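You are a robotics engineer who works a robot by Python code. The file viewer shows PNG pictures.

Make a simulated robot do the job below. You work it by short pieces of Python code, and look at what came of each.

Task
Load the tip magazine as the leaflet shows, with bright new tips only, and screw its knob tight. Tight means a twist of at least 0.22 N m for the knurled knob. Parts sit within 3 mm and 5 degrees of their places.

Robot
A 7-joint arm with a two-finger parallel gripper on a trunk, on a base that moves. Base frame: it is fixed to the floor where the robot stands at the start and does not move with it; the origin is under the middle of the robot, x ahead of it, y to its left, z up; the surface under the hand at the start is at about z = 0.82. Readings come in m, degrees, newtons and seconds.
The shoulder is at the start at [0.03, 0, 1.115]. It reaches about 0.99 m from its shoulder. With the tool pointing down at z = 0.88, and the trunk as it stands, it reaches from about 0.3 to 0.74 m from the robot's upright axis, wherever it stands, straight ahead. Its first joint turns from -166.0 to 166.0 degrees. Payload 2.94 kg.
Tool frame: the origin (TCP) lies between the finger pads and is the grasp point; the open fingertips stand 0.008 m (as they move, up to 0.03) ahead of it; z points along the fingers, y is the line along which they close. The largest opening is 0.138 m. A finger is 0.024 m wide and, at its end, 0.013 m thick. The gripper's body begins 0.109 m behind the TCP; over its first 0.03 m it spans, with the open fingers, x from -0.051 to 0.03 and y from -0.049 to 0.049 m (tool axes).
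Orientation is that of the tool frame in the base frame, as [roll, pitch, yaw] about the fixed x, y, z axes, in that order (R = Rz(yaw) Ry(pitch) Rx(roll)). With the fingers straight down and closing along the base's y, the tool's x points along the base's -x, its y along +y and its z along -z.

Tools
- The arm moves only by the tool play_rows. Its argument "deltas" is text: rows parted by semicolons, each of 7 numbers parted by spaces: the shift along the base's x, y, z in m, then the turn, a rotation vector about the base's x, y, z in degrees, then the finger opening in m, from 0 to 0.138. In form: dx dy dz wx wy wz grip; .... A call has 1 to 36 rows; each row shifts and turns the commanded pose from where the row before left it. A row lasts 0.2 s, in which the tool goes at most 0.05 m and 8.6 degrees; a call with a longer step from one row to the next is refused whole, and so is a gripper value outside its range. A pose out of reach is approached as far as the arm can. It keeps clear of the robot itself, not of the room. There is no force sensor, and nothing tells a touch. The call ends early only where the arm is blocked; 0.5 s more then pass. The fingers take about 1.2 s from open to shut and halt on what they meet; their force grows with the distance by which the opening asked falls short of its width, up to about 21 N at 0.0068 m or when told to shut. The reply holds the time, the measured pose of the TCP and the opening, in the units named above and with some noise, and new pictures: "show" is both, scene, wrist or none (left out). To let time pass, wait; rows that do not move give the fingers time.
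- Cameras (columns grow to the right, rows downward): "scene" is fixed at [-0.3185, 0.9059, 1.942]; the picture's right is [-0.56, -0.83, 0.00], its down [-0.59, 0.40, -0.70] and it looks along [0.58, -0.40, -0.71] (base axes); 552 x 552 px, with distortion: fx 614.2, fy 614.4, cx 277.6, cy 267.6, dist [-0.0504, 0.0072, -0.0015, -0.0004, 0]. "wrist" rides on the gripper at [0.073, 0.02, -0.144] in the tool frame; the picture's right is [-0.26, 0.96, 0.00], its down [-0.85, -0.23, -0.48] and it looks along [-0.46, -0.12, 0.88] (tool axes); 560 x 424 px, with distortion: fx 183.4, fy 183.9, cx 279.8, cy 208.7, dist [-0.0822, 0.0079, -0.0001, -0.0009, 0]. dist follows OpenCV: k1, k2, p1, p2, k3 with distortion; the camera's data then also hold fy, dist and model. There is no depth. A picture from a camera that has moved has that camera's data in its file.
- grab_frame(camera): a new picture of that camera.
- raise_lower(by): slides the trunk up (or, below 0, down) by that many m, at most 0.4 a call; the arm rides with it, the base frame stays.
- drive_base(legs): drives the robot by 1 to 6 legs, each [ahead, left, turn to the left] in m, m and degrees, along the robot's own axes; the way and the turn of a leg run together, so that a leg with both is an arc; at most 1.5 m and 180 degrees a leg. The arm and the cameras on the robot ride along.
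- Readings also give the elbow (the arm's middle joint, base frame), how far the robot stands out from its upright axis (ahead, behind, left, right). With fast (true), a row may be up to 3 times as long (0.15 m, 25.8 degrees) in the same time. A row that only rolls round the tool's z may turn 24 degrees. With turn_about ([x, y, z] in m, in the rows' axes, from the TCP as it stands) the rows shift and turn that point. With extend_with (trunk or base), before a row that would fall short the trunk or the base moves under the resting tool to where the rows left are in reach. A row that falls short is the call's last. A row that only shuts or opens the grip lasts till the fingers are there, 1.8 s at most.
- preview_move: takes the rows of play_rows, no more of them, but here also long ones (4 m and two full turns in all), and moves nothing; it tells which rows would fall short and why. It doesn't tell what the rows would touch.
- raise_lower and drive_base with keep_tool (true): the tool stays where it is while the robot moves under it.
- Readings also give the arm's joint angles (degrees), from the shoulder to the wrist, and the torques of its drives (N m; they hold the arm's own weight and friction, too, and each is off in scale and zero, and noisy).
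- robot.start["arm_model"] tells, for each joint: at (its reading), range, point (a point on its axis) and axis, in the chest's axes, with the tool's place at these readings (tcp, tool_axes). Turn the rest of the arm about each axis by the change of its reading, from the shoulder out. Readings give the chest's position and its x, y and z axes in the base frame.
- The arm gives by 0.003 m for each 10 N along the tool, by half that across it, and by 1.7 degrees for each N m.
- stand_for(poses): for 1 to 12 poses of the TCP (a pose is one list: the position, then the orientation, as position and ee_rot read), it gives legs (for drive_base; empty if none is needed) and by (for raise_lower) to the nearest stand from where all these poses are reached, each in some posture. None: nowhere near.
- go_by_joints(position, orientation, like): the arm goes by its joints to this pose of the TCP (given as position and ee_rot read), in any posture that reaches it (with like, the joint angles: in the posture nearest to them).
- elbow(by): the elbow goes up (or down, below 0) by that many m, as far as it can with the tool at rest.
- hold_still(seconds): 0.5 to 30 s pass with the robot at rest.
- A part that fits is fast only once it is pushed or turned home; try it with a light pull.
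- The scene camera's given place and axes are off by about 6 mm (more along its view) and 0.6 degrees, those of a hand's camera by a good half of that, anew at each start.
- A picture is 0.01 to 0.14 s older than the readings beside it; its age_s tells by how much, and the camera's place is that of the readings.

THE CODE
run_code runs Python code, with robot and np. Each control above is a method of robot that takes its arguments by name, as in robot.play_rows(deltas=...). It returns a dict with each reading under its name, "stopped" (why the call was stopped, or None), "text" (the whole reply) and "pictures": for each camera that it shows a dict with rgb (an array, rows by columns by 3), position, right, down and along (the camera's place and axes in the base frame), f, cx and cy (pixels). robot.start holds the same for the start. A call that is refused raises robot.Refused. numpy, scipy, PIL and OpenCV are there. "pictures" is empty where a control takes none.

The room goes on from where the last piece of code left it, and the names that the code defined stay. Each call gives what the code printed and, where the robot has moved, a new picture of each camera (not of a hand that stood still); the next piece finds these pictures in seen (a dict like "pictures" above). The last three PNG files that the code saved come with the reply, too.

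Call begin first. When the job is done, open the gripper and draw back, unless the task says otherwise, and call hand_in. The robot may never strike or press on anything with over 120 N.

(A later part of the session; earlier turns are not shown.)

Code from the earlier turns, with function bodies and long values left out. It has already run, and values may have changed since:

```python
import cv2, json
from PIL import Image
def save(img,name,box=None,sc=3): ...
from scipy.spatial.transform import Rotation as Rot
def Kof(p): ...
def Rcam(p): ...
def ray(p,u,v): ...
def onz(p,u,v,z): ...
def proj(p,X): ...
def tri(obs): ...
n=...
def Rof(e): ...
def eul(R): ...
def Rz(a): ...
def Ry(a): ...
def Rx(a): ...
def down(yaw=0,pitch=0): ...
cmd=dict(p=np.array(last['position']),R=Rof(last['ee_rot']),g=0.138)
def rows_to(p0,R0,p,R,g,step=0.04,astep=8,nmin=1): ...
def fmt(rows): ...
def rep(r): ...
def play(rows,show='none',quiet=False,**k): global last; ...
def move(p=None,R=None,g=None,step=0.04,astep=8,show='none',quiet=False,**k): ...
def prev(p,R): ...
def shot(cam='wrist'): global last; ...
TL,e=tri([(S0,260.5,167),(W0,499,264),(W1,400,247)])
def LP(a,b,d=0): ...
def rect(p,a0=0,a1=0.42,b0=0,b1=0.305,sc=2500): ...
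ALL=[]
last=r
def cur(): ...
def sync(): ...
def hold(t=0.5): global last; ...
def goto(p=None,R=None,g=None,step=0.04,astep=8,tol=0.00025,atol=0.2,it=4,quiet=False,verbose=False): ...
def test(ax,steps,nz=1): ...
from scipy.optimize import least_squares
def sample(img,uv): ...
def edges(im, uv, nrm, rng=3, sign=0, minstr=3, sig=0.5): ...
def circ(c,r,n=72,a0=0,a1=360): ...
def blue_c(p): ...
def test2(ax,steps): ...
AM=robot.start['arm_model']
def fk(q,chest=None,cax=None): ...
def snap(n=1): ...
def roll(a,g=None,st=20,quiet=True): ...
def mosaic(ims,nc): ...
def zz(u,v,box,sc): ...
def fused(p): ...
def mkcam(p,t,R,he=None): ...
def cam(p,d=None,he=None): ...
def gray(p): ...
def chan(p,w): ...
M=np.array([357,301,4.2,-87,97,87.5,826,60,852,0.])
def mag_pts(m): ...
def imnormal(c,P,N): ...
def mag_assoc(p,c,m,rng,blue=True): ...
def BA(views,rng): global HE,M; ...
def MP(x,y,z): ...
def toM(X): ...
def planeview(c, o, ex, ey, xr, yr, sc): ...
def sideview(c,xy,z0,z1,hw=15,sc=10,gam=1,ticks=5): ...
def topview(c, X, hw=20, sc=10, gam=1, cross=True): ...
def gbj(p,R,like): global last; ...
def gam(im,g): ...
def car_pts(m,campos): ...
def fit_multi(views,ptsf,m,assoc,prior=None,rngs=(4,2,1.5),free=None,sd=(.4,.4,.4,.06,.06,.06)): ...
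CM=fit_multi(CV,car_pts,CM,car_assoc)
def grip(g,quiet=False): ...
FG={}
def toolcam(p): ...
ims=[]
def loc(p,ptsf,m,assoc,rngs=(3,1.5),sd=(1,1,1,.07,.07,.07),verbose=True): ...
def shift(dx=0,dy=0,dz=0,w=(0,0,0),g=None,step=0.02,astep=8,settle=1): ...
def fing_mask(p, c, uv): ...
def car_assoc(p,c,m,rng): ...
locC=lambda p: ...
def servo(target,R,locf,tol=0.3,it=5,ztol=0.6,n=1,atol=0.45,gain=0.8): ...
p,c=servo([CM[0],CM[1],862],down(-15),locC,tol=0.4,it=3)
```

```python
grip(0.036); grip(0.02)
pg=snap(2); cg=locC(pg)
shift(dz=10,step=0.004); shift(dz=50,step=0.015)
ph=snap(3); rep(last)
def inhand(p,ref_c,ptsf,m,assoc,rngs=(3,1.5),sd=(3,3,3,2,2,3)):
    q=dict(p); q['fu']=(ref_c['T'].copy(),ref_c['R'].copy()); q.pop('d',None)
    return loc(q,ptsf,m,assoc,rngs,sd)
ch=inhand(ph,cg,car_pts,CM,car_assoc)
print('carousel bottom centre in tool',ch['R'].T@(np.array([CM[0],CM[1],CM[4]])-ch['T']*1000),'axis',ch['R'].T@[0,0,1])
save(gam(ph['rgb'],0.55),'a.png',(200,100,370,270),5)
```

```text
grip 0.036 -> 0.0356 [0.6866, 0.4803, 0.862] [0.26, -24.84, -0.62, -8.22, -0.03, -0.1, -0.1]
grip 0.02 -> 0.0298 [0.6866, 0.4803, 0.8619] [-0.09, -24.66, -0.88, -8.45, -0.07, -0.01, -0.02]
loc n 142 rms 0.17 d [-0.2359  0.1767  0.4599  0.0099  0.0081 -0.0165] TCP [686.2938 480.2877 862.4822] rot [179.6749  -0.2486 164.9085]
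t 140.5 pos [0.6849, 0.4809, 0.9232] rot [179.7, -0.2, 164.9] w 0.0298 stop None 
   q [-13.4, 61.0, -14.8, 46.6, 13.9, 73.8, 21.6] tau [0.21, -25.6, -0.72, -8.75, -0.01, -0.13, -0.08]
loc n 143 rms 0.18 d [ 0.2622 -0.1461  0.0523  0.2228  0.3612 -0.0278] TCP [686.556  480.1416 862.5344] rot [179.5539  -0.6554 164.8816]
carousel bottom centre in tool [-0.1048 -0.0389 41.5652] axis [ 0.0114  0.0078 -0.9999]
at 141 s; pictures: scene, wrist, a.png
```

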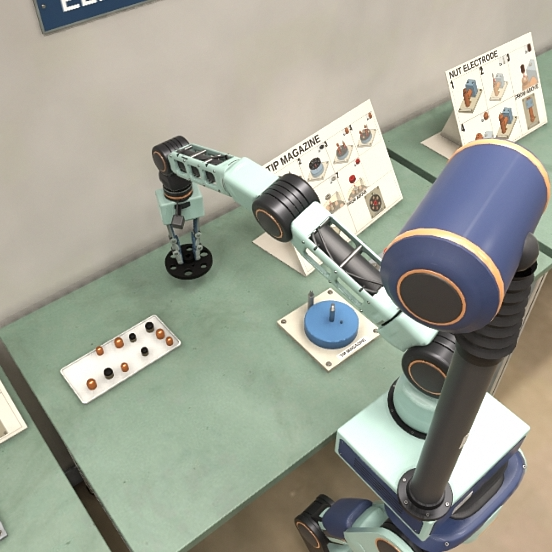

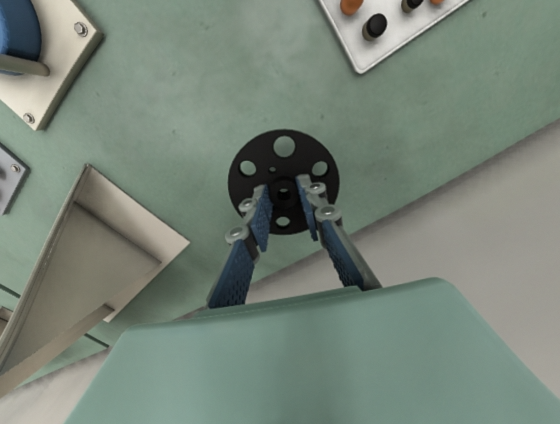

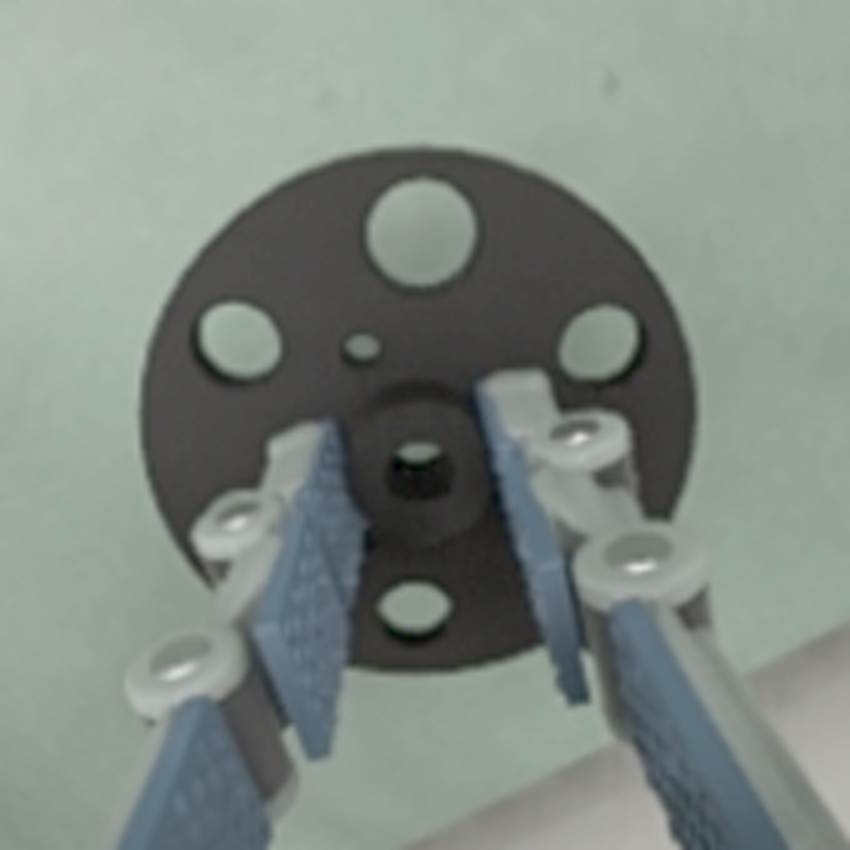

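```python
def mag_assoc2(p,c,m,rng):
    e,n,ok=mag_assoc(p,c,m,rng,blue=USEBLUE[0]); P,_=mag_pts(m)
    return e,n,ok&~fing_mask(p,c,proj(c,P))
USEBLUE=[True]
locM=lambda p:loc(p,lambda m,cp:mag_pts(m),M,mag_assoc2)
Rt=Rz(35.03)@Rot.from_matrix(np.array([cg['R'],ch['R']])).mean().as_matrix()
off=np.array([-0.1,-0.04,41.55])
move([0.60,0.46,0.99],Rt,quiet=True)
move([M[0]/1000,M[1]/1000,0.99],Rt,quiet=True)
tg=np.array([M[0],M[1],920])-Rt@off
USEBLUE[0]=False
move(tg/1000+[0,0,0.008],Rt,quiet=True,step=0.01)
p,c=servo(tg,Rt,locM); rep(last)
save(gam(p['rgb'],0.65),'a.png',(180,70,390,270),4)
```

```text
loc n 49 rms 0.15 d [-0.0267  0.287   0.1628  0.0017  0.0098 -0.0219] TCP [356.2232 300.5754 969.6643] rot [ 179.7011   -0.3752 -159.933 ]
   err [-1.67 -1.59 -8.12] [ 0.06  0.1  -0.14]
loc n 52 rms 0.18 d [-0.2571  0.7884 -0.5972  0.0088  0.0138  0.0249] TCP [355.6843 299.4672 961.2441] rot [ 179.7125   -0.3766 -159.9788]
   err [-1.14 -0.48  0.3 ] [ 0.07  0.1  -0.1 ]
loc n 48 rms 0.13 d [-0.2713  0.3048  0.0526  0.0029  0.0076  0.001 ] TCP [353.8262 298.4271 961.5983] rot [ 179.6949   -0.3766 -159.9855]
   err [ 0.72  0.56 -0.05] [ 0.05  0.1  -0.09]
loc n 49 rms 0.15 d [-0.3564  0.4265  0.0164  0.0033  0.0151 -0.0011] TCP [353.8919 298.4815 961.0818] rot [ 179.7016   -0.3881 -159.9876]
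   err [0.66 0.5  0.47] [ 0.06  0.09 -0.09]
loc n 50 rms 0.15 d [-0.0401 -0.2005  0.1294 -0.0053  0.0177  0.0095] TCP [354.5225 299.3515 961.5529] rot [ 179.7091   -0.3822 -159.9593]
   err [ 0.03 -0.37 -0.  ] [ 0.07  0.1  -0.12]
loc n 50 rms 0.15 d [-0.0626 -0.1851  0.1513 -0.0051  0.0174  0.0096] TCP [354.4998 299.3409 961.5746] rot [ 179.7093   -0.3825 -159.9615]
   err [ 0.05 -0.36 -0.03] [ 0.07  0.1  -0.11]
t 151.0 pos [0.3543, 0.3007, 0.9614] rot [179.7, -0.3, -160.0] w 0.0298 stop None 
   q [-4.2, 6.3, -16.4, 131.6, 2.7, 42.9, -29.8] tau [0.24, -9.12, 0.61, -7.13, -0.05, -0.11, -0.07]
at 151 s; pictures: scene, wrist, a.png
```

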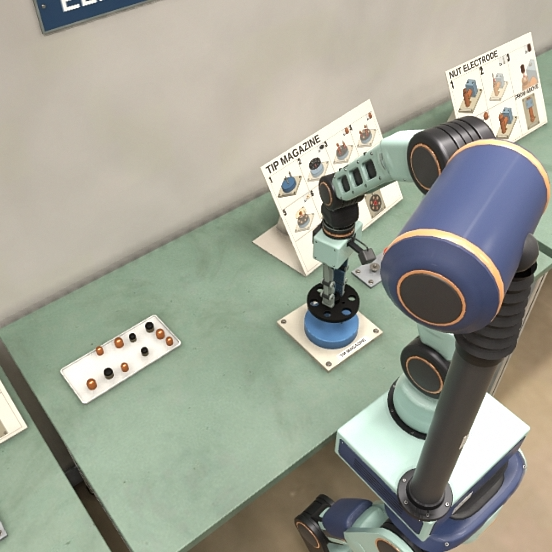

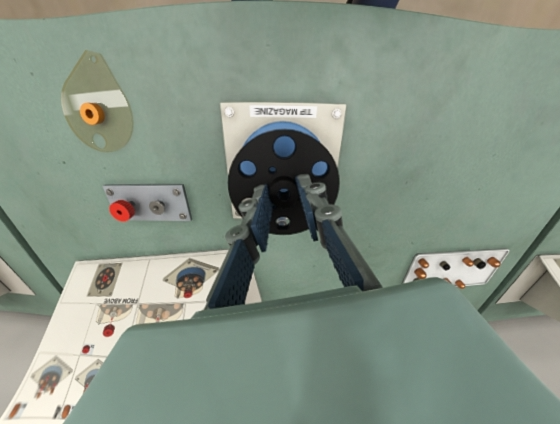

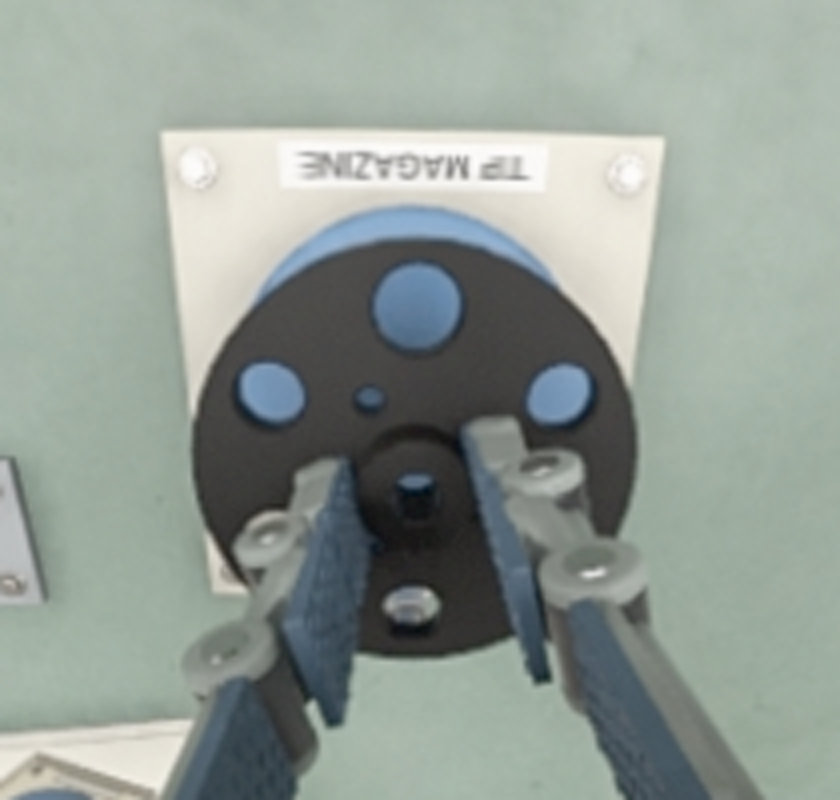

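```python
def car_assoc_h(p,c,m,rng):
    P,N=car_pts(m,c['position']);a,n=imnormal(c,P,N)
    e,ok,s=edges(chan(p,[0.1,0.3,0.6]),a,n,rng,1,10); return e,n,ok&~fing_mask(p,c,a)
shift(dz=-15,step=0.005)
tg=np.array([M[0],M[1],904])-Rt@off
p,c=servo(tg,Rt,locM,it=4)
for i in range(3):
    shift(dz=-6,step=0.003); p=snap(1); c=locM(p); print('   tau',p['tau'],'bottom',c['T']*1000+c['R']@off)
    inhand(p,ch,car_pts,CM,car_assoc_h)
save(gam(p['rgb'],0.65),'a.png',(180,70,390,270),4)
```

```text
loc n 57 rms 0.18 d [ 0.1101  0.3887 -0.1803  0.0014  0.0163  0.0093] TCP [353.4382 298.0026 946.488 ] rot [ 179.6768   -0.4244 -159.9629]
   err [ 1.11  0.98 -0.94] [ 0.05  0.05 -0.11]
loc n 58 rms 0.16 d [-0.5422  0.3505 -0.0607  0.0007  0.0217 -0.0067] TCP [354.9746 298.7038 945.7895] rot [ 179.7091   -0.4112 -159.9437]
   err [-0.43  0.28 -0.24] [ 0.08  0.07 -0.13]
loc n 58 rms 0.16 d [-0.5535  0.3439 -0.0404  0.0005  0.0221 -0.01  ] TCP [354.9633 298.6972 945.8098] rot [ 179.7091   -0.4116 -159.9471]
   err [-0.41  0.29 -0.26] [ 0.08  0.07 -0.13]
loc n 58 rms 0.16 d [-0.1776  0.4581 -0.2851  0.0026  0.0176  0.0253] TCP [355.0283 298.7107 946.3961] rot [ 179.712    -0.407  -159.9547]
   err [-0.48  0.27 -0.85] [ 0.08  0.08 -0.12]
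loc n 57 rms 0.1 d [-0.0565  0.4272 -0.1892  0.0028  0.0127  0.0213] TCP [354.1756 299.2599 945.0021] rot [ 179.7174   -0.4045 -159.9469]
   err [ 0.37 -0.27  0.55] [ 0.08  0.08 -0.13]
loc n 59 rms 0.14 d [-0.0595  0.1702 -0.3561  0.0004  0.0164  0.0237] TCP [354.9343 299.8717 939.2505] rot [ 179.7058   -0.4339 -159.9864]
   tau [0.09, -9.87, 0.48, -6.76, -0.06, -0.1, -0.09] bottom [354.6733 299.9611 897.7013]
loc n 143 rms 0.19 d [-0.1335  0.0733 -0.0184 -0.0693 -0.1892  0.044 ] TCP [686.4225 480.2149 862.516 ] rot [179.5716  -0.4547 164.9255]
loc n 61 rms 0.11 d [-0.2126  0.2245 -0.1629 -0.0004  0.023  -0.0056] TCP [354.4374 299.5174 933.1857] rot [ 179.8838   -0.2737 -159.9597]
   tau [-0.13, -9.52, 0.8, -5.42, 0.11, 0.63, -0.08] bottom [354.3297 299.5252 891.6357]
loc n 142 rms 0.2 d [-0.4043  0.0768 -0.1007 -0.0416 -0.7209 -0.0565] TCP [686.1517 480.2184 862.4337] rot [179.4057   0.0513 164.8259]
loc n 61 rms 0.08 d [-0.6429 -0.0212 -0.29   -0.0011  0.0159  0.0167] TCP [354.0775 299.0328 928.4151] rot [ 179.7651   -0.1268 -159.9599]
   tau [0.58, -8.37, 0.12, -3.98, -0.27, 0.93, -0.09] bottom [354.0404 299.158  886.8651]
loc n 142 rms 0.19 d [ 0.3474 -0.0109 -0.2959  0.0979  0.874  -0.1771] TCP [686.9034 480.1307 862.2385] rot [179.6888  -1.5245 164.702 ]
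at 161 s; pictures: scene, wrist, a.png
```

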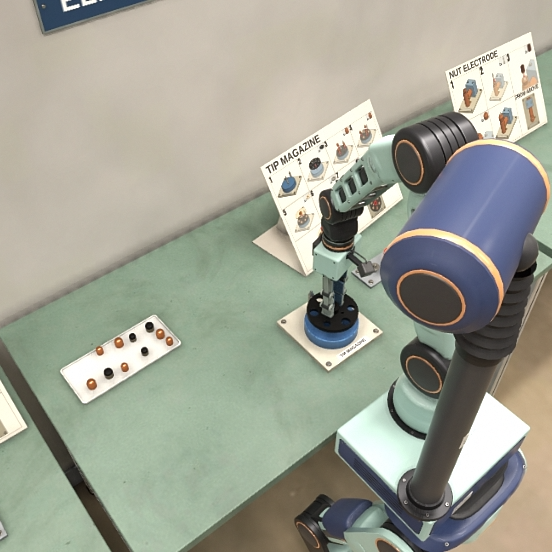

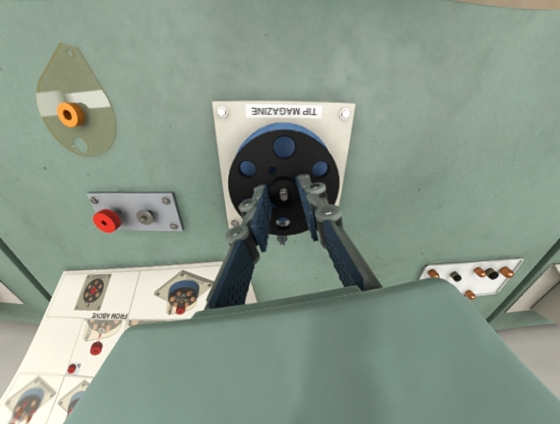

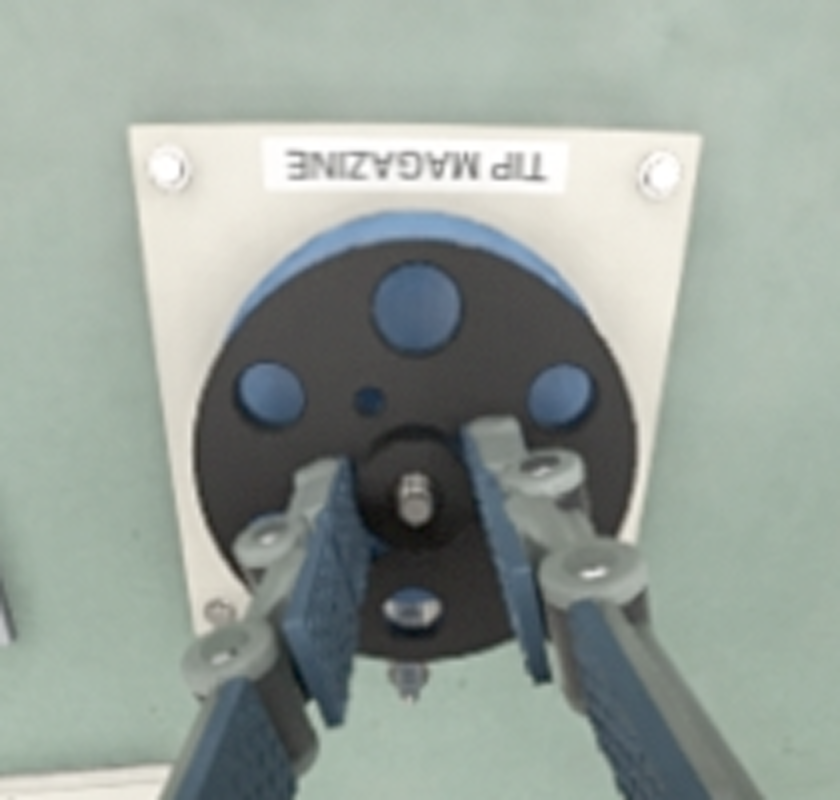

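```python
def jac(q,pt_off=0.0):
    T=np.eye(4);ax=[];pts=[]
    for i in range(7):
        a=np.array(AM['axis'][i])/np.linalg.norm(AM['axis'][i]);pt=np.array(AM['point'][i])
        ax.append(T[:3,:3]@a);pts.append(T[:3,:3]@pt+T[:3,3])
        Rm=Rot.from_rotvec(a*(q[i]-AM['at'][i]),degrees=True).as_matrix()
        Ti=np.eye(4);Ti[:3,:3]=Rm;Ti[:3,3]=pt-Rm@pt;T=T@Ti
    p=T[:3,:3]@(np.array(AM['tcp'])+np.array([0,0,-pt_off]))+T[:3,3];C=np.array(last['chest axes']).T
    J=np.array([np.r_[C@np.cross(a,p-o),C@a] for a,o in zip(ax,pts)]).T
    return J,[np.array(a) for a in ax],pts,T
# gravity model by regression on all free-air snaps
def greg(q):
    T=np.eye(4);Ts=[];ax=[];pts=[]
    for i in range(7):
        a=np.array(AM['axis'][i])/np.linalg.norm(AM['axis'][i]);pt=np.array(AM['point'][i])
        ax.append(T[:3,:3]@a);pts.append(T[:3,:3]@pt+T[:3,3])
        Rm=Rot.from_rotvec(a*(q[i]-AM['at'][i]),degrees=True).as_matrix()
        Ti=np.eye(4);Ti[:3,:3]=Rm;Ti[:3,3]=pt-Rm@pt;T=T@Ti;Ts.append(T.copy())
    Y=np.zeros((7,28+7));g=np.array([0,0,9.81])
    for j in range(7):
        for i in range(j,7):
            o=Ts[i][:3,:3]@np.array(AM['point'][i])+Ts[i][:3,3]
            Y[j,4*i]=ax[j]@np.cross(o-pts[j],g)
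            for k in range(3): Y[j,4*i+1+k]=ax[j]@np.cross(Ts[i][:3,k],g)*0.1
        Y[j,28+j]=1
    return Y
SIG=np.array([.3,.35,.25,.2,.04,.04,.035])
FREE=[p for p in ALL if 'tau' in p][:-3]
def fitg():
    global GP
    Y=np.vstack([greg(p['q'])/SIG[:,None] for p in FREE]);t=np.concatenate([np.array(p['tau'])/SIG for p in FREE])
    GP=np.linalg.solve(Y.T@Y+0.05*np.eye(35),Y.T@t); print('resid',((Y@GP-t).reshape(-1,7)*SIG).std(0))
fitg()
def force(p=None,off=0.035,tau=None,q=None):
    if p is not None: tau,q=p['tau'],p['q']
    if tau is None: tau,q=last['joint torques'],last['joint angles']
    dt=np.array(tau)-greg(q)@GP;J=jac(q,off)[0]
    A=J.T/SIG[:,None];lam=np.diag(1/np.array([50,50,50,.08,.08,.5])**2)
    W=np.linalg.solve(A.T@A+lam,A.T@(dt/SIG))   # wrench that the hand exerts on the world
    return W
for p in ALL[-7:]: print(force(p))
```

```text
resid [0.1173 0.3207 0.0934 0.1712 0.0174 0.0254 0.0246]
[-0.1103 -0.0773  0.868   0.0006 -0.0244 -0.0026]
[0.028  0.0413 0.3766 0.0097 0.0018 0.0036]
[ 0.0203 -0.0859  0.2704  0.006  -0.0013  0.0056]
[-0.1054 -0.0769  1.0675 -0.0031  0.0004 -0.0108]
[-0.0301 -0.0217  0.9654 -0.0034 -0.009   0.0089]
[-2.2026  1.2409  1.1864  0.0059 -0.0054 -0.0051]
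[-3.601  -0.5608 -1.6635  0.0121 -0.0081  0.0019]
at 161 s; pictures: none, as the robot has not moved
```

```python
def meas(n=2):
    T=[];
    for i in range(n):
        r=hold(0.5);T.append(r['joint torques'])
    return force(tau=np.mean(T,0),q=r['joint angles'])
def descend(total,step,locf=None,off=None,fmax=6,k=0.2):
    done=0
    while done<total-1e-6:
        F=meas(1); lat=np.clip(-F[:2]*k,-0.8,0.8)*(np.hypot(*F[:2])>0.7)
        if F[2]<-fmax: print('contact',F); return False
        s_=min(step,total-done);shift(lat[0],lat[1],-s_,step=0.002);done+=s_
        p=snap(1);F=force(p)
        if locf:
            c=locf(p);print('   down',done,'pt',np.round(c['T']*1000+c['R']@off,2),'F',np.round(F,2))
        else: print('   down',done,np.round(fused(p)[0]*1000,2),'F',np.round(F,2))
    return True
locMq=lambda p:loc(p,lambda m,cp:mag_pts(m),M,mag_assoc2,verbose=False)
descend(20,4,locMq,off)
p=snap(3);c=locM(p);h=inhand(p,ch,car_pts,CM,car_assoc_h)
save(gam(p['rgb'],0.65),'a.png',(180,70,390,270),4)
```

```text
down 4 pt [354.2  299.35 882.01] F [-2.29  1.19 -1.14  0.01  0.01  0.01]
   down 8 pt [354.31 299.4  878.16] F [-2.8   1.01 -0.79 -0.01  0.01 -0.02]
   down 12 pt [354.73 298.98 873.39] F [ 2.56  0.54 -0.15  0.   -0.02 -0.  ]
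   down 16 pt [354.72 299.26 869.23] F [ 3.36  0.49 -0.29 -0.   -0.   -0.01]
   down 20 pt [354.74 299.38 866.04] F [ 0.09  0.23  0.17  0.02 -0.01 -0.  ]
loc n 64 rms 0.13 d [ 0.2344  0.3567 -0.3175 -0.0083  0.0273 -0.0509] TCP [355.0268 299.2994 907.6161] rot [ 179.7135   -0.4664 -159.9558]
loc n 136 rms 0.19 d [-0.2564  0.0421 -0.0405 -0.0342 -0.2596 -0.5078] TCP [686.2996 480.1837 862.4939] rot [179.518   -0.396  164.3741]
at 172 s; pictures: scene, wrist, a.png
```

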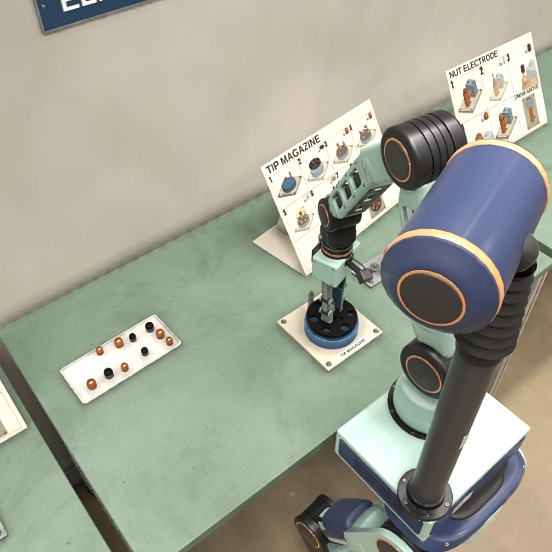

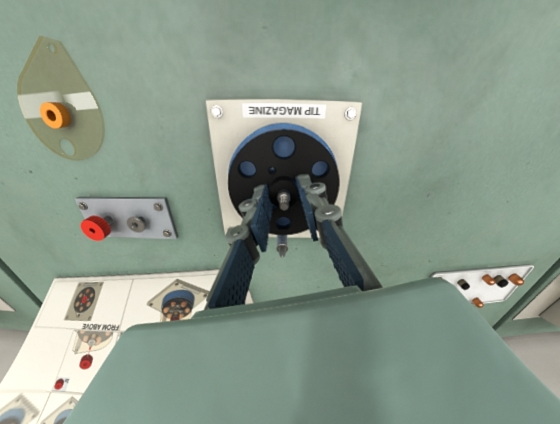

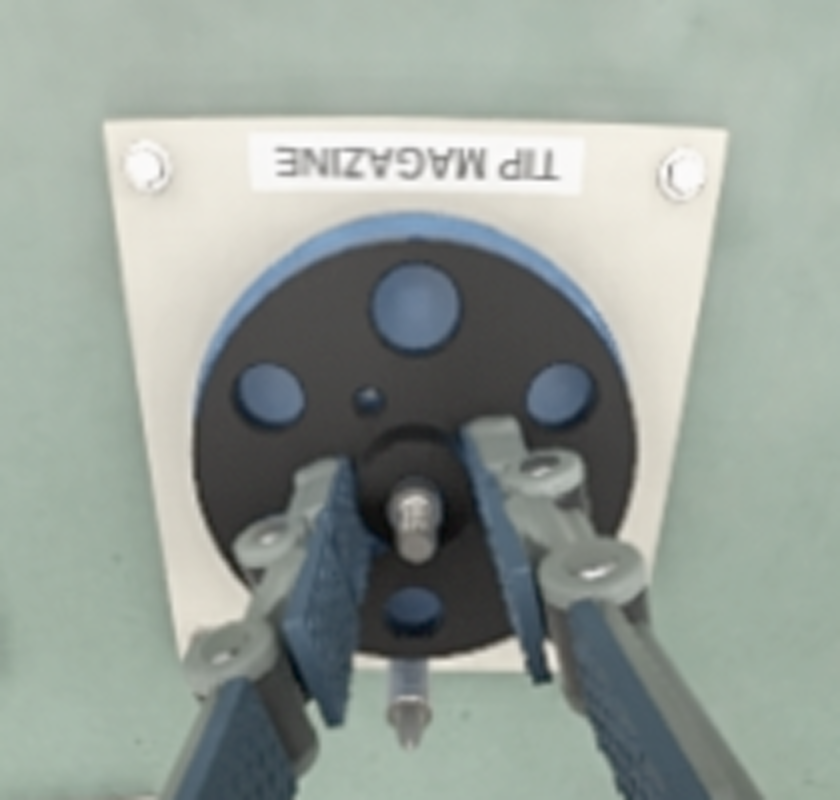

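```python
shift(w=(0,0,-0.5))
descend(12,2,locMq,off,fmax=4)
p=snap(3);c=locM(p);h=inhand(p,ch,car_pts,CM,car_assoc_h)
save(gam(p['rgb'],0.65),'a.png',(180,70,390,270),4)
```

```text
down 2 pt [354.94 299.11 863.91] F [ 1.98 -0.99  1.53  0.02 -0.01  0.01]
   down 4 pt [354.87 298.96 861.84] F [ 0.39 -0.02 -0.11  0.   -0.02 -0.01]
   down 6 pt [354.81 299.02 860.  ] F [ 0.32 -0.76 -2.26 -0.07 -0.01 -0.08]
   down 8 pt [354.82 298.99 859.96] F [-0.06 -2.27 -9.88 -0.02 -0.01 -0.04]
contact [-0.0855 -2.3421 -9.3258 -0.0103  0.003  -0.0368]
loc n 63 rms 0.08 d [ 0.5871 -0.0333 -0.3219 -0.0058  0.0264 -0.0142] TCP [355.0322 298.9037 901.5188] rot [ 179.7164   -0.3553 -160.5376]
loc n 143 rms 0.2 d [-0.2165  0.0729 -0.1356 -0.173  -0.2991 -0.666 ] TCP [686.3395 480.2145 862.3988] rot [179.641   -0.321  164.2149]
at 180 s; pictures: scene, wrist, a.png
```

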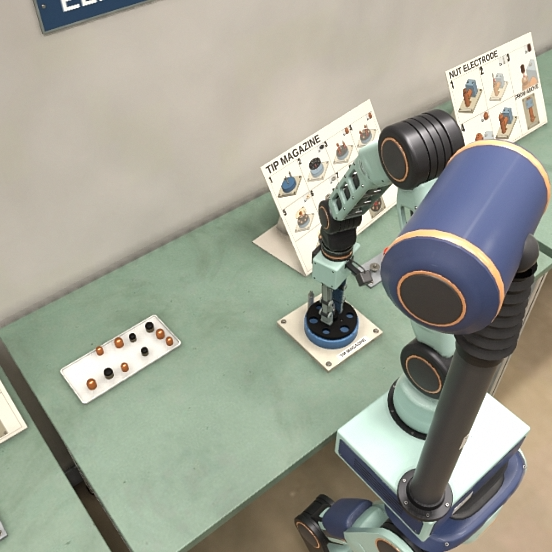

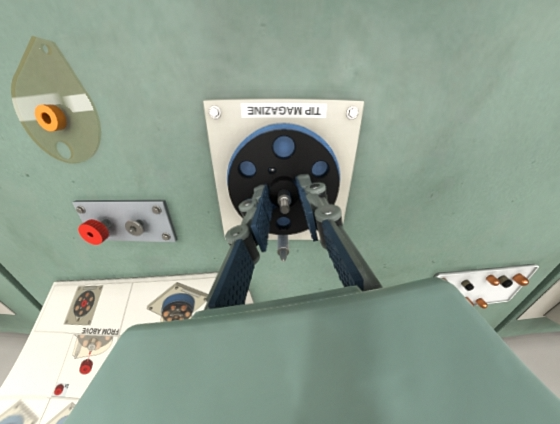

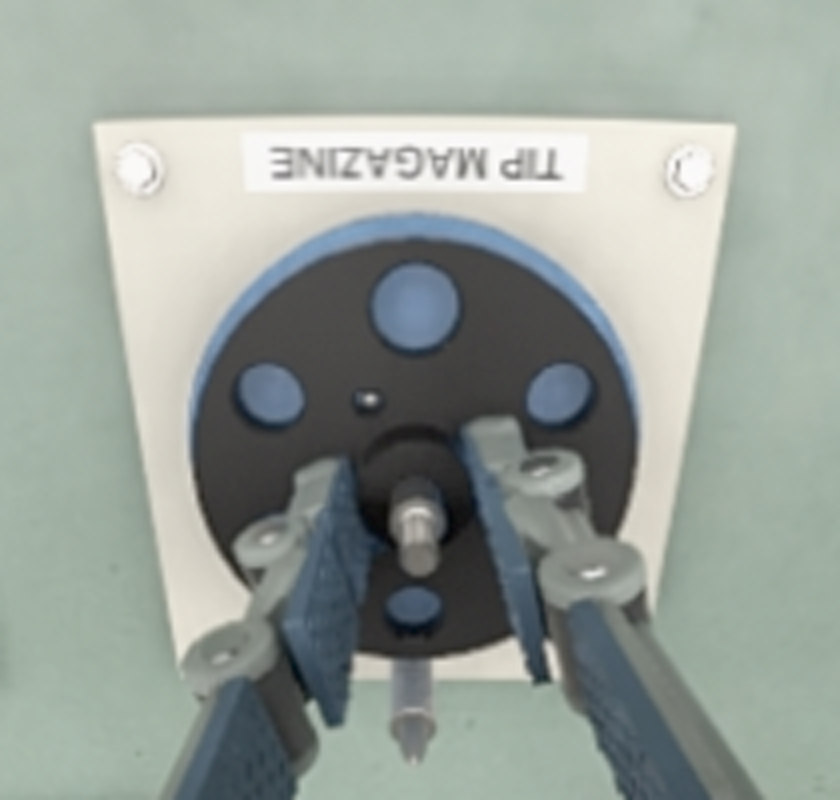

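```python
shift(dz=1.5); print(meas(1))
grip(0.05); p0=snap(3); locM(p0)
shift(dz=60,step=0.015); sync()
move([0.354,0.30,0.97],down(0),g=0.08,quiet=True)
MV=[snap(3)]
print(last['text'])
for P,R in (([0.36,0.30,0.95],down(90,40)),([0.36,0.31,0.95],down(90,55)),([0.40,0.30,0.95],down(0,25))): prev(P,R)
```

```text
[-0.568   0.1606 -3.7077  0.053   0.0379  0.0515]
grip 0.05 -> 0.0501 [0.3539, 0.2981, 0.9002] [0.04, -10.55, 0.28, -5.48, -0.08, -0.07, -0.06]
loc n 65 rms 0.09 d [ 0.0805 -0.0254 -0.2164 -0.0134  0.0445 -0.0439] TCP [354.1354 298.7415 900.1078] rot [ 179.6953   -0.4076 -160.4932]
time_s: 185.0
position: [0.3559, 0.3008, 0.9692]
ee_rot: [-179.8, -0.1, -179.9]
gripper_width: 0.08
joint angles: [-5.5, 5.0, -17.1, 131.4, 2.0, 43.8, -8.7]
joint torques: [0.43, -8.05, 0.54, -6.87, -0.05, -0.12, -0.12]
elbow: [0.0902, 0.3421, 1.4715]
trunk travel left (down, up): [-0.335, 0.118]
robot x, y, heading: [-0.0045, 0.3353, 4.4]
stands out: [0.407, 0.283, 0.283, 0.283]
chest position: [-0.0031, 0.3376, 1.1151]
chest axes: [[0.9972, 0.0751, 0.0], [-0.0751, 0.9972, 0.0], [0.0, 0.0, 1.0]]
every row is in reach
every row is in reach
every row is in reach
at 185 s; pictures: scene, wrist
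```

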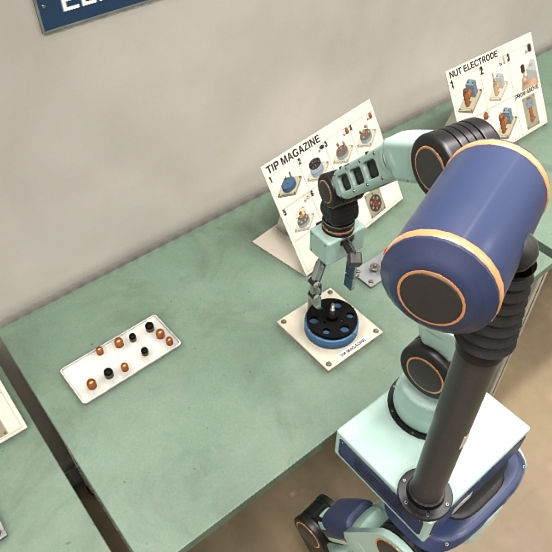

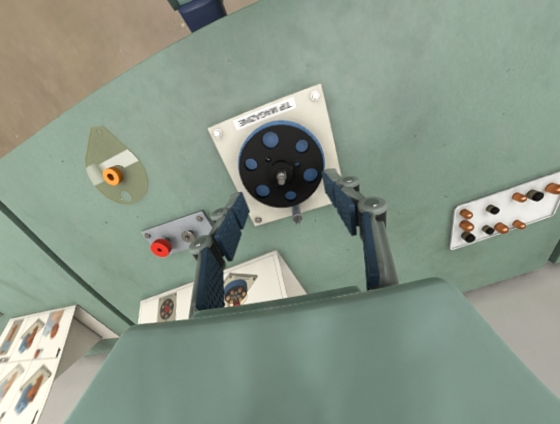

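```python
move([0.36,0.43,0.97],down(-90),g=0.138,quiet=True)
move([0.36,0.43,0.93],down(-90,50),quiet=True)
move([0.36,0.41,0.89],down(-90,50),quiet=True); SV=snap(5); rep(last)
c=locM(SV)
im=sideview(c,MP(0,0,0),820,930,85,7,0.7); Image.fromarray(im).save('a.png')
```

```text
t 190.9 pos [0.3619, 0.4116, 0.8916] rot [-179.7, 50.1, 90.2] w 0.1373 stop None 
   q [-51.2, 41.5, -18.8, 115.1, -28.7, 62.1, 149.6] tau [0.22, -15.66, -1.46, -3.89, -0.59, 0.97, -0.1]
loc n 41 rms 0.11 d [-0.7914  0.3231 -0.6593  0.0036  0.0183 -0.0023] TCP [360.5938 411.339  891.3247] rot [-179.7      50.019    90.2473]
at 191 s; pictures: scene, wrist, a.png
```

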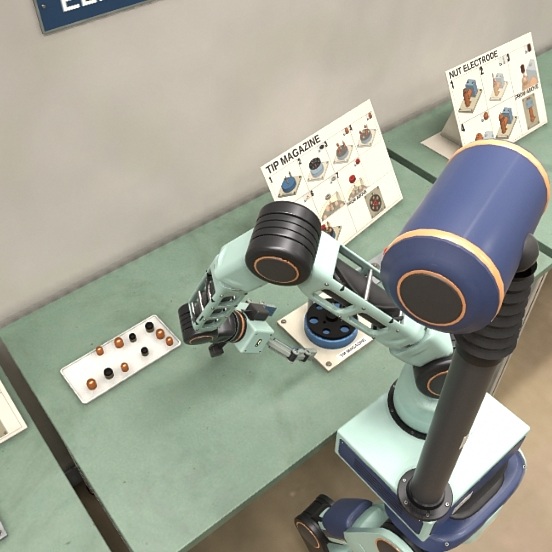

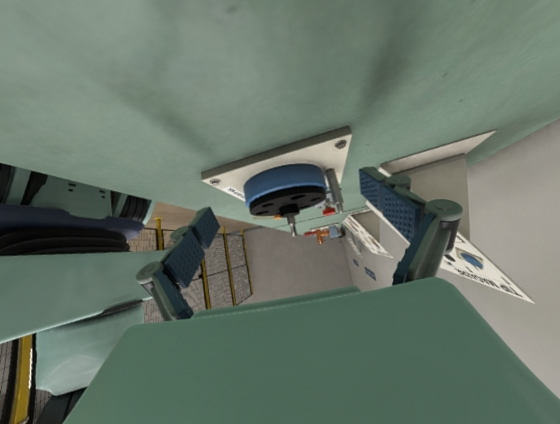

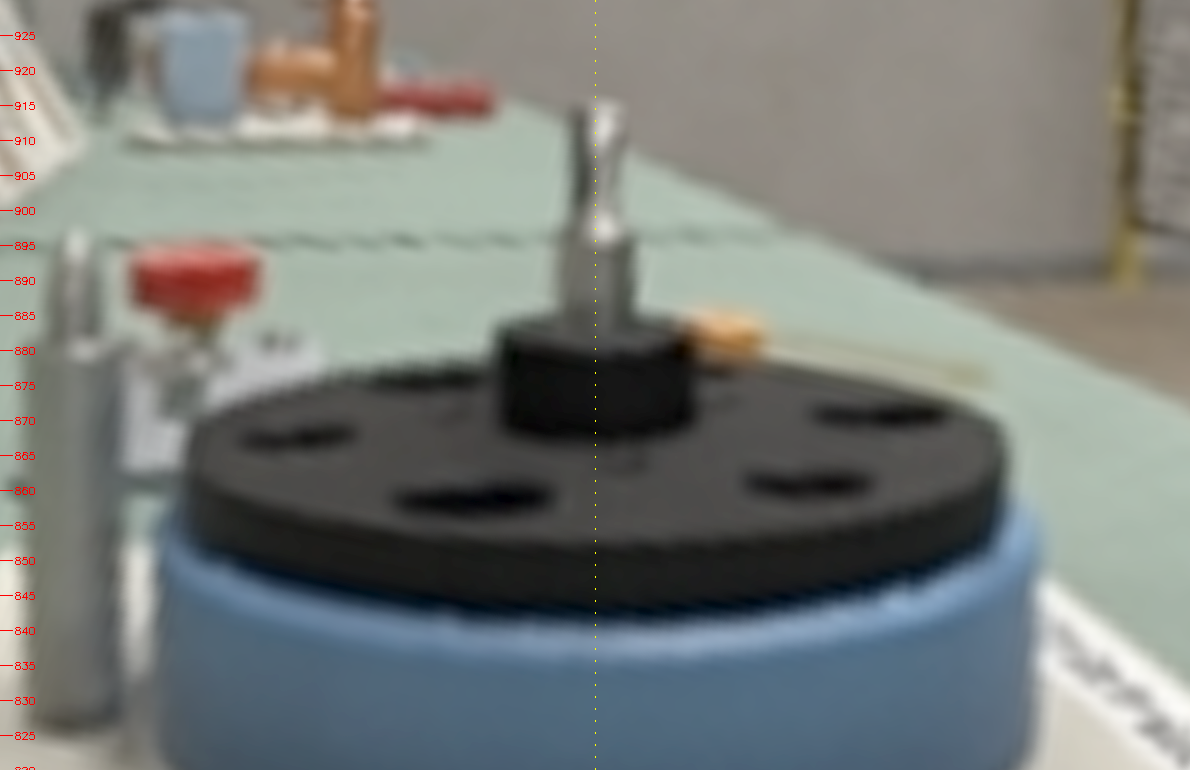

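```python
c=cam(SV);d=c['position'][:2]-MP(0,0,0)[:2];d/=np.linalg.norm(d)
ims=[sideview(c,MP(0,0,0)[:2]+d*r/1000,825,875,20,12,0.6,ticks=2) for r in (58,62)]
Image.fromarray(np.hstack(ims)).save('a.png')
CM2=np.array([M[0],M[1],184.17,58.2,859.5,867.4,42.17,10.4,8.39])
def car_assoc_b(p,c,m,rng):
    P,N=car_pts(m,c['position']);a,n=imnormal(c,P,N)
    e,ok,s=edges(chan(p,[0.1,0.3,0.6]),a,n,rng,1,10); return e,n,ok&~fing_mask(p,c,a)
USEBLUE[0]=True
for p in (p0,MV[0]):
    c=locM(p)
    print(fit_multi([p],car_pts,CM2,car_assoc_b,free=[0,1,2,4,5],sd=(1e3,)*6) if False else '')
    def f(x):
        m=CM2.copy();m[[0,1,2]]=x[:3];m[4]=x[3];m[5]=x[3]+7.9;P,_=car_pts(m,c['position']);return ((proj(c,P[ok])-e[ok])*n[ok]).sum(1)
    e,n,ok=car_assoc_b(p,c,CM2,2); o=least_squares(f,CM2[[0,1,2,4]],loss='soft_l1',f_scale=0.3);print(o.x,np.std(o.fun))
```

```text
loc n 78 rms 0.1 d [ 0.0123  0.0313 -0.185  -0.0311  0.0218 -0.0373] TCP [354.0672 298.7982 900.1392] rot [ 179.7196   -0.3921 -160.4868]

[354.2974 298.8515 184.5105 860.2703] 0.2192739831151169
loc n 83 rms 0.09 d [-0.7058  0.5369 -0.0203 -0.0113  0.0064  0.0615] TCP [354.995  301.3711 969.7835] rot [-179.875    -0.0593 -179.88  ]

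[354.3488 298.8134 184.4833 859.9664] 0.20736604036737247
at 191 s; pictures: a.png
```

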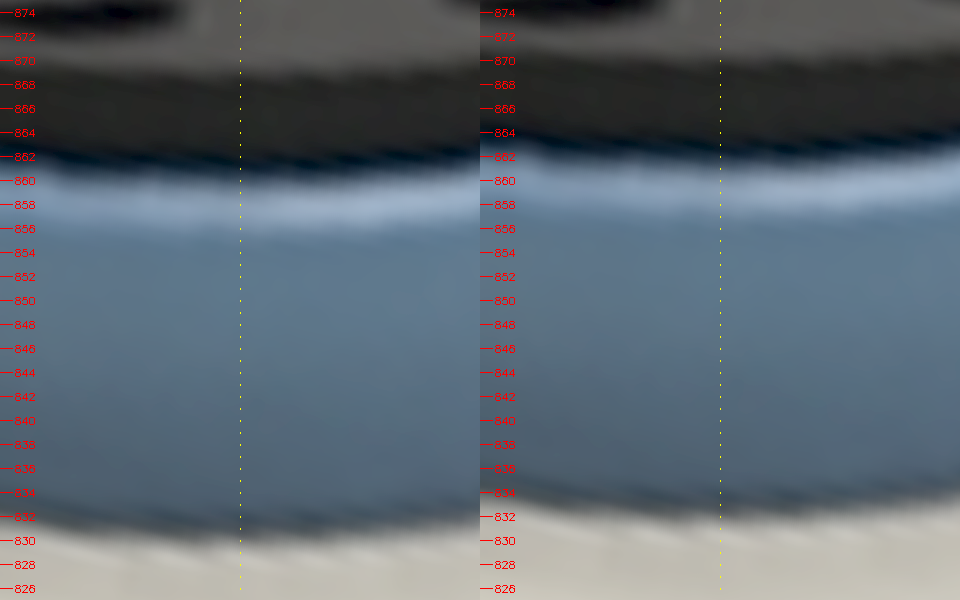

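```python
CM2=np.array([354.3,298.85,184.5,58.2,860.1,868.0,42.17,10.4,8.39])
sync()
move([0.36,0.45,0.96],down(-90,50),quiet=True)
move([0.42,0.55,0.98],down(-20,0),quiet=True)
gbj([0.50,0.62,0.98],down(20),[-25,30,0,90,0,60,-10])
TV=[]
for P,yaw in (([0.57,0.66,0.89],10),([0.56,0.78,0.89],10),([0.55,0.78,0.89],90),([0.55,0.66,0.89],90),([0.55,0.66,0.89],-70),([0.55,0.75,0.89],-70)):
    move(P,down(yaw),quiet=True); TV.append(snap(3)); rep(last)
ims=[planeview(cam(p),[0.555,0.725,0.835],[0,-1,0],[1,0,0],(-150,150),(-80,80),2.4) for p in TV]
Image.fromarray(mosaic(ims,2)).save('a.png')
save(TV[0]['rgb'],'b.png',(180,70,480,250),4)
save(TV[1]['rgb'],'c.png',(130,70,430,250),4)
```

```text
t 195.7 pos [0.5002, 0.6201, 0.9803] rot [179.9, -0.1, -159.7] w 0.1373 stop None 
   q [-35.2, 34.5, -13.1, 85.6, 8.6, 60.8, 4.1] tau [-0.28, -19.15, -0.06, -8.01, -0.07, -0.17, -0.04]
t 197.5 pos [0.5712, 0.6571, 0.89] rot [179.9, 0.2, -170.2] w 0.1373 stop None 
   q [-33.9, 54.1, -15.0, 66.0, 13.8, 61.5, 12.8] tau [-0.19, -22.21, -0.88, -7.99, 0.04, -0.13, -0.07]
t 199.3 pos [0.5592, 0.778, 0.8914] rot [179.9, 0.0, -170.2] w 0.1373 stop None 
   q [-39.6, 67.3, -14.0, 38.9, 13.4, 74.7, 25.1] tau [0.39, -25.88, -0.38, -8.2, -0.04, -0.2, -0.12]
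t 202.3 pos [0.5506, 0.7798, 0.8899] rot [180.0, 0.1, -89.9] w 0.1373 stop None 
   q [-35.9, 64.9, -0.4, 43.2, 0.5, 71.9, -50.3] tau [0.25, -25.27, 0.73, -8.75, -0.04, -0.11, -0.06]
t 204.1 pos [0.5493, 0.6606, 0.8889] rot [-180.0, 0.1, -89.9] w 0.1373 stop None 
   q [-28.4, 50.2, -2.2, 72.0, 2.1, 57.8, -60.0] tau [-0.05, -21.67, 0.55, -8.21, -0.06, -0.04, -0.03]
t 209.0 pos [0.5517, 0.6603, 0.8908] rot [179.9, -0.2, 109.9] w 0.1373 stop None 
   q [-46.3, 55.2, -34.8, 71.7, 32.1, 62.5, 82.9] tau [0.27, -21.93, -3.03, -7.26, -0.01, -0.14, -0.13]
t 210.5 pos [0.5496, 0.7507, 0.8901] rot [179.9, 0.0, 110.0] w 0.1373 stop None 
   q [-47.7, 63.8, -33.6, 52.5, 31.6, 71.1, 94.4] tau [0.11, -24.52, -2.72, -7.53, -0.06, -0.08, -0.07]
at 210 s; pictures: scene, wrist, a.png, b.png, c.png
```

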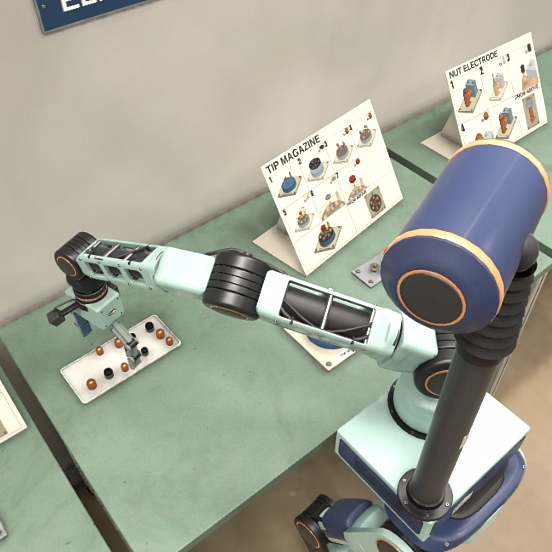

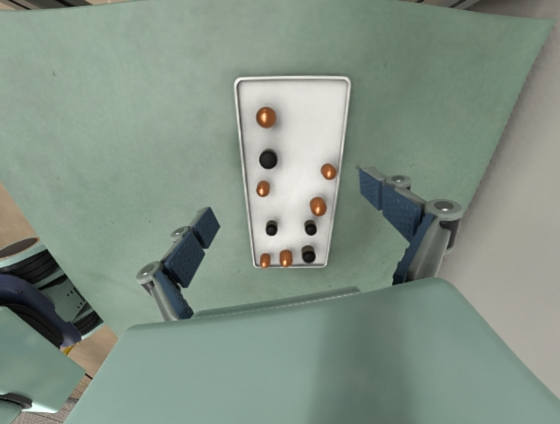

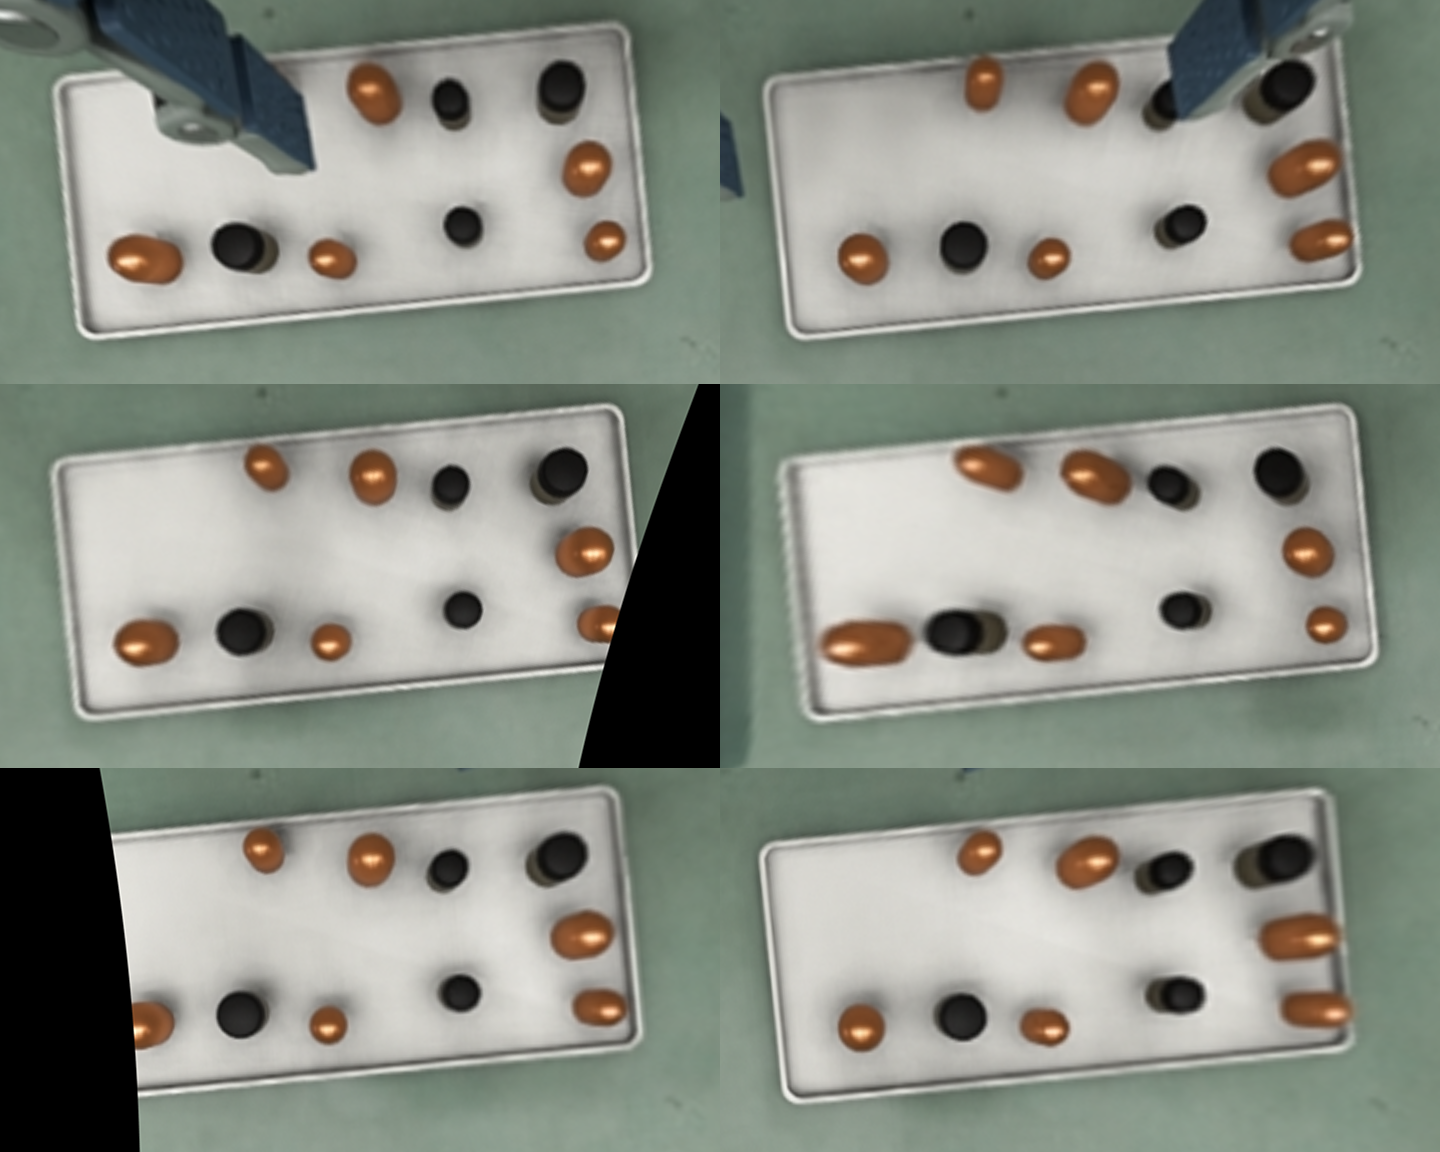

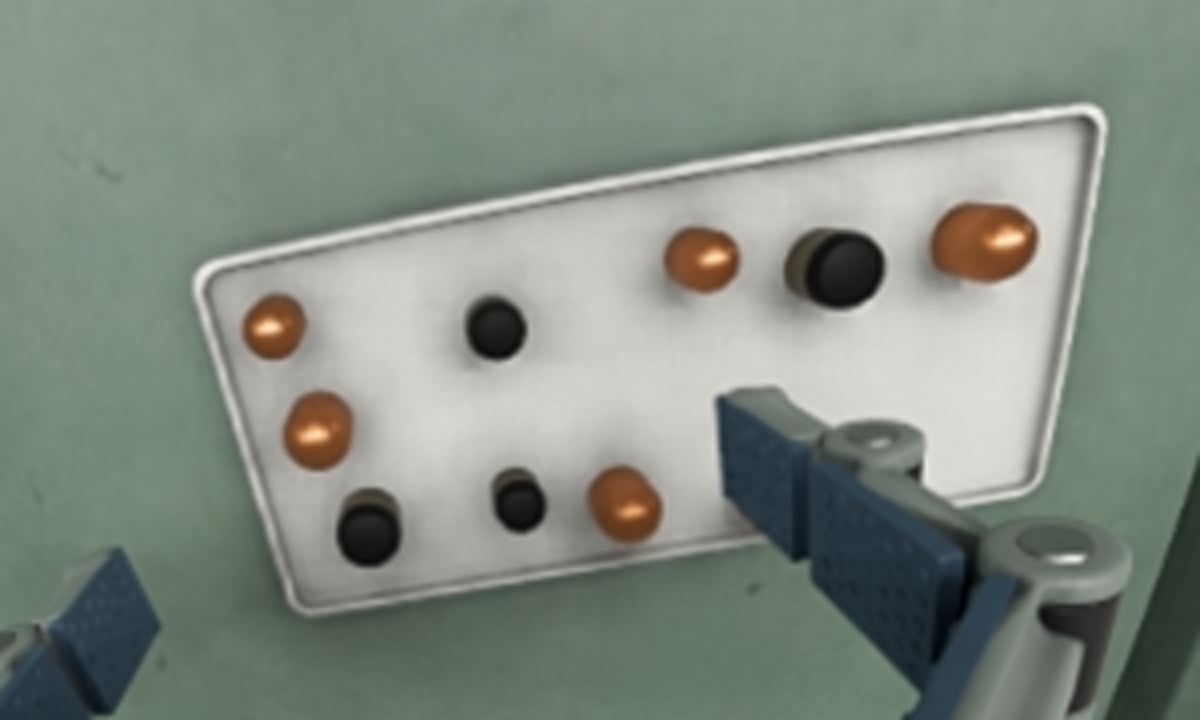

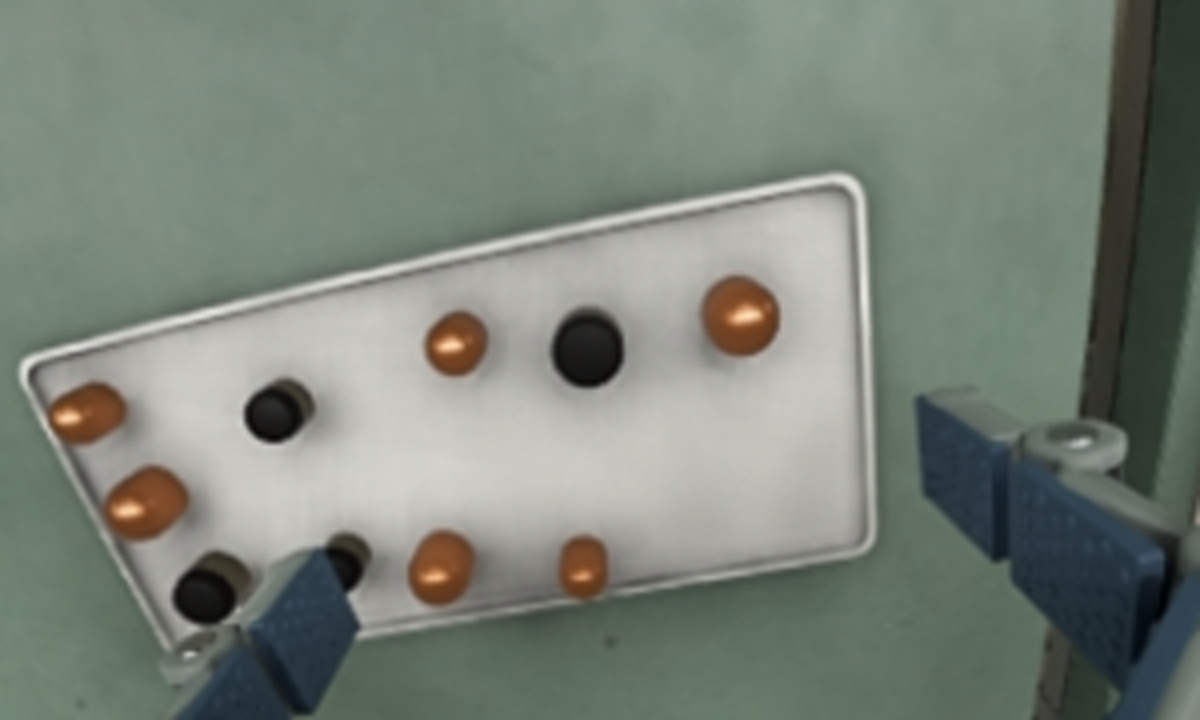

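```python
move([0.50,0.66,0.93],down(0),quiet=True)
move([0.47,0.58,0.92],down(50,30),quiet=True)
move([0.50,0.60,0.885],down(50,40),quiet=True); TS=snap(5); rep(last)
move([0.50,0.60,0.93],down(20,0),quiet=True)
def img2w(u,v): return np.array([555+80-v/2.4,725+150-u/2.4])
tips0=dict(L1=img2w(141,259),S1=img2w(263,83),L2=img2w(372,92),S2=img2w(331,258),L3=img2w(588,168),S3=img2w(605,241))
worn=dict(w1=img2w(242,247),w2=img2w(450,104),w3=img2w(463,226),w4=img2w(559,93))
print(tips0,worn)
ims=[sideview(cam(TS),tips0[k]/1000,810,860,16,9,0.8) for k in ('S3','L3','L2','S2')]
Image.fromarray(np.hstack(ims)).save('a.png')
```

```text
t 216.1 pos [0.4984, 0.5988, 0.8839] rot [-180.0, 39.9, -130.0] w 0.1373 stop None 
   q [28.3, 44.9, 50.8, 126.3, 32.4, -13.3, -76.6] tau [0.07, -13.24, 6.03, -4.66, -0.28, -0.4, -0.05]
{'L1': array([527.0833, 816.25  ]), 'S1': array([600.4167, 765.4167]), 'L2': array([596.6667, 720.    ]), 'S2': array([527.5   , 737.0833]), 'L3': array([565., 630.]), 'S3': array([534.5833, 622.9167])} {'w1': array([532.0833, 774.1667]), 'w2': array([591.6667, 687.5   ]), 'w3': array([540.8333, 682.0833]), 'w4': array([596.25  , 642.0833])}
at 219 s; pictures: scene, wrist, a.png
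```

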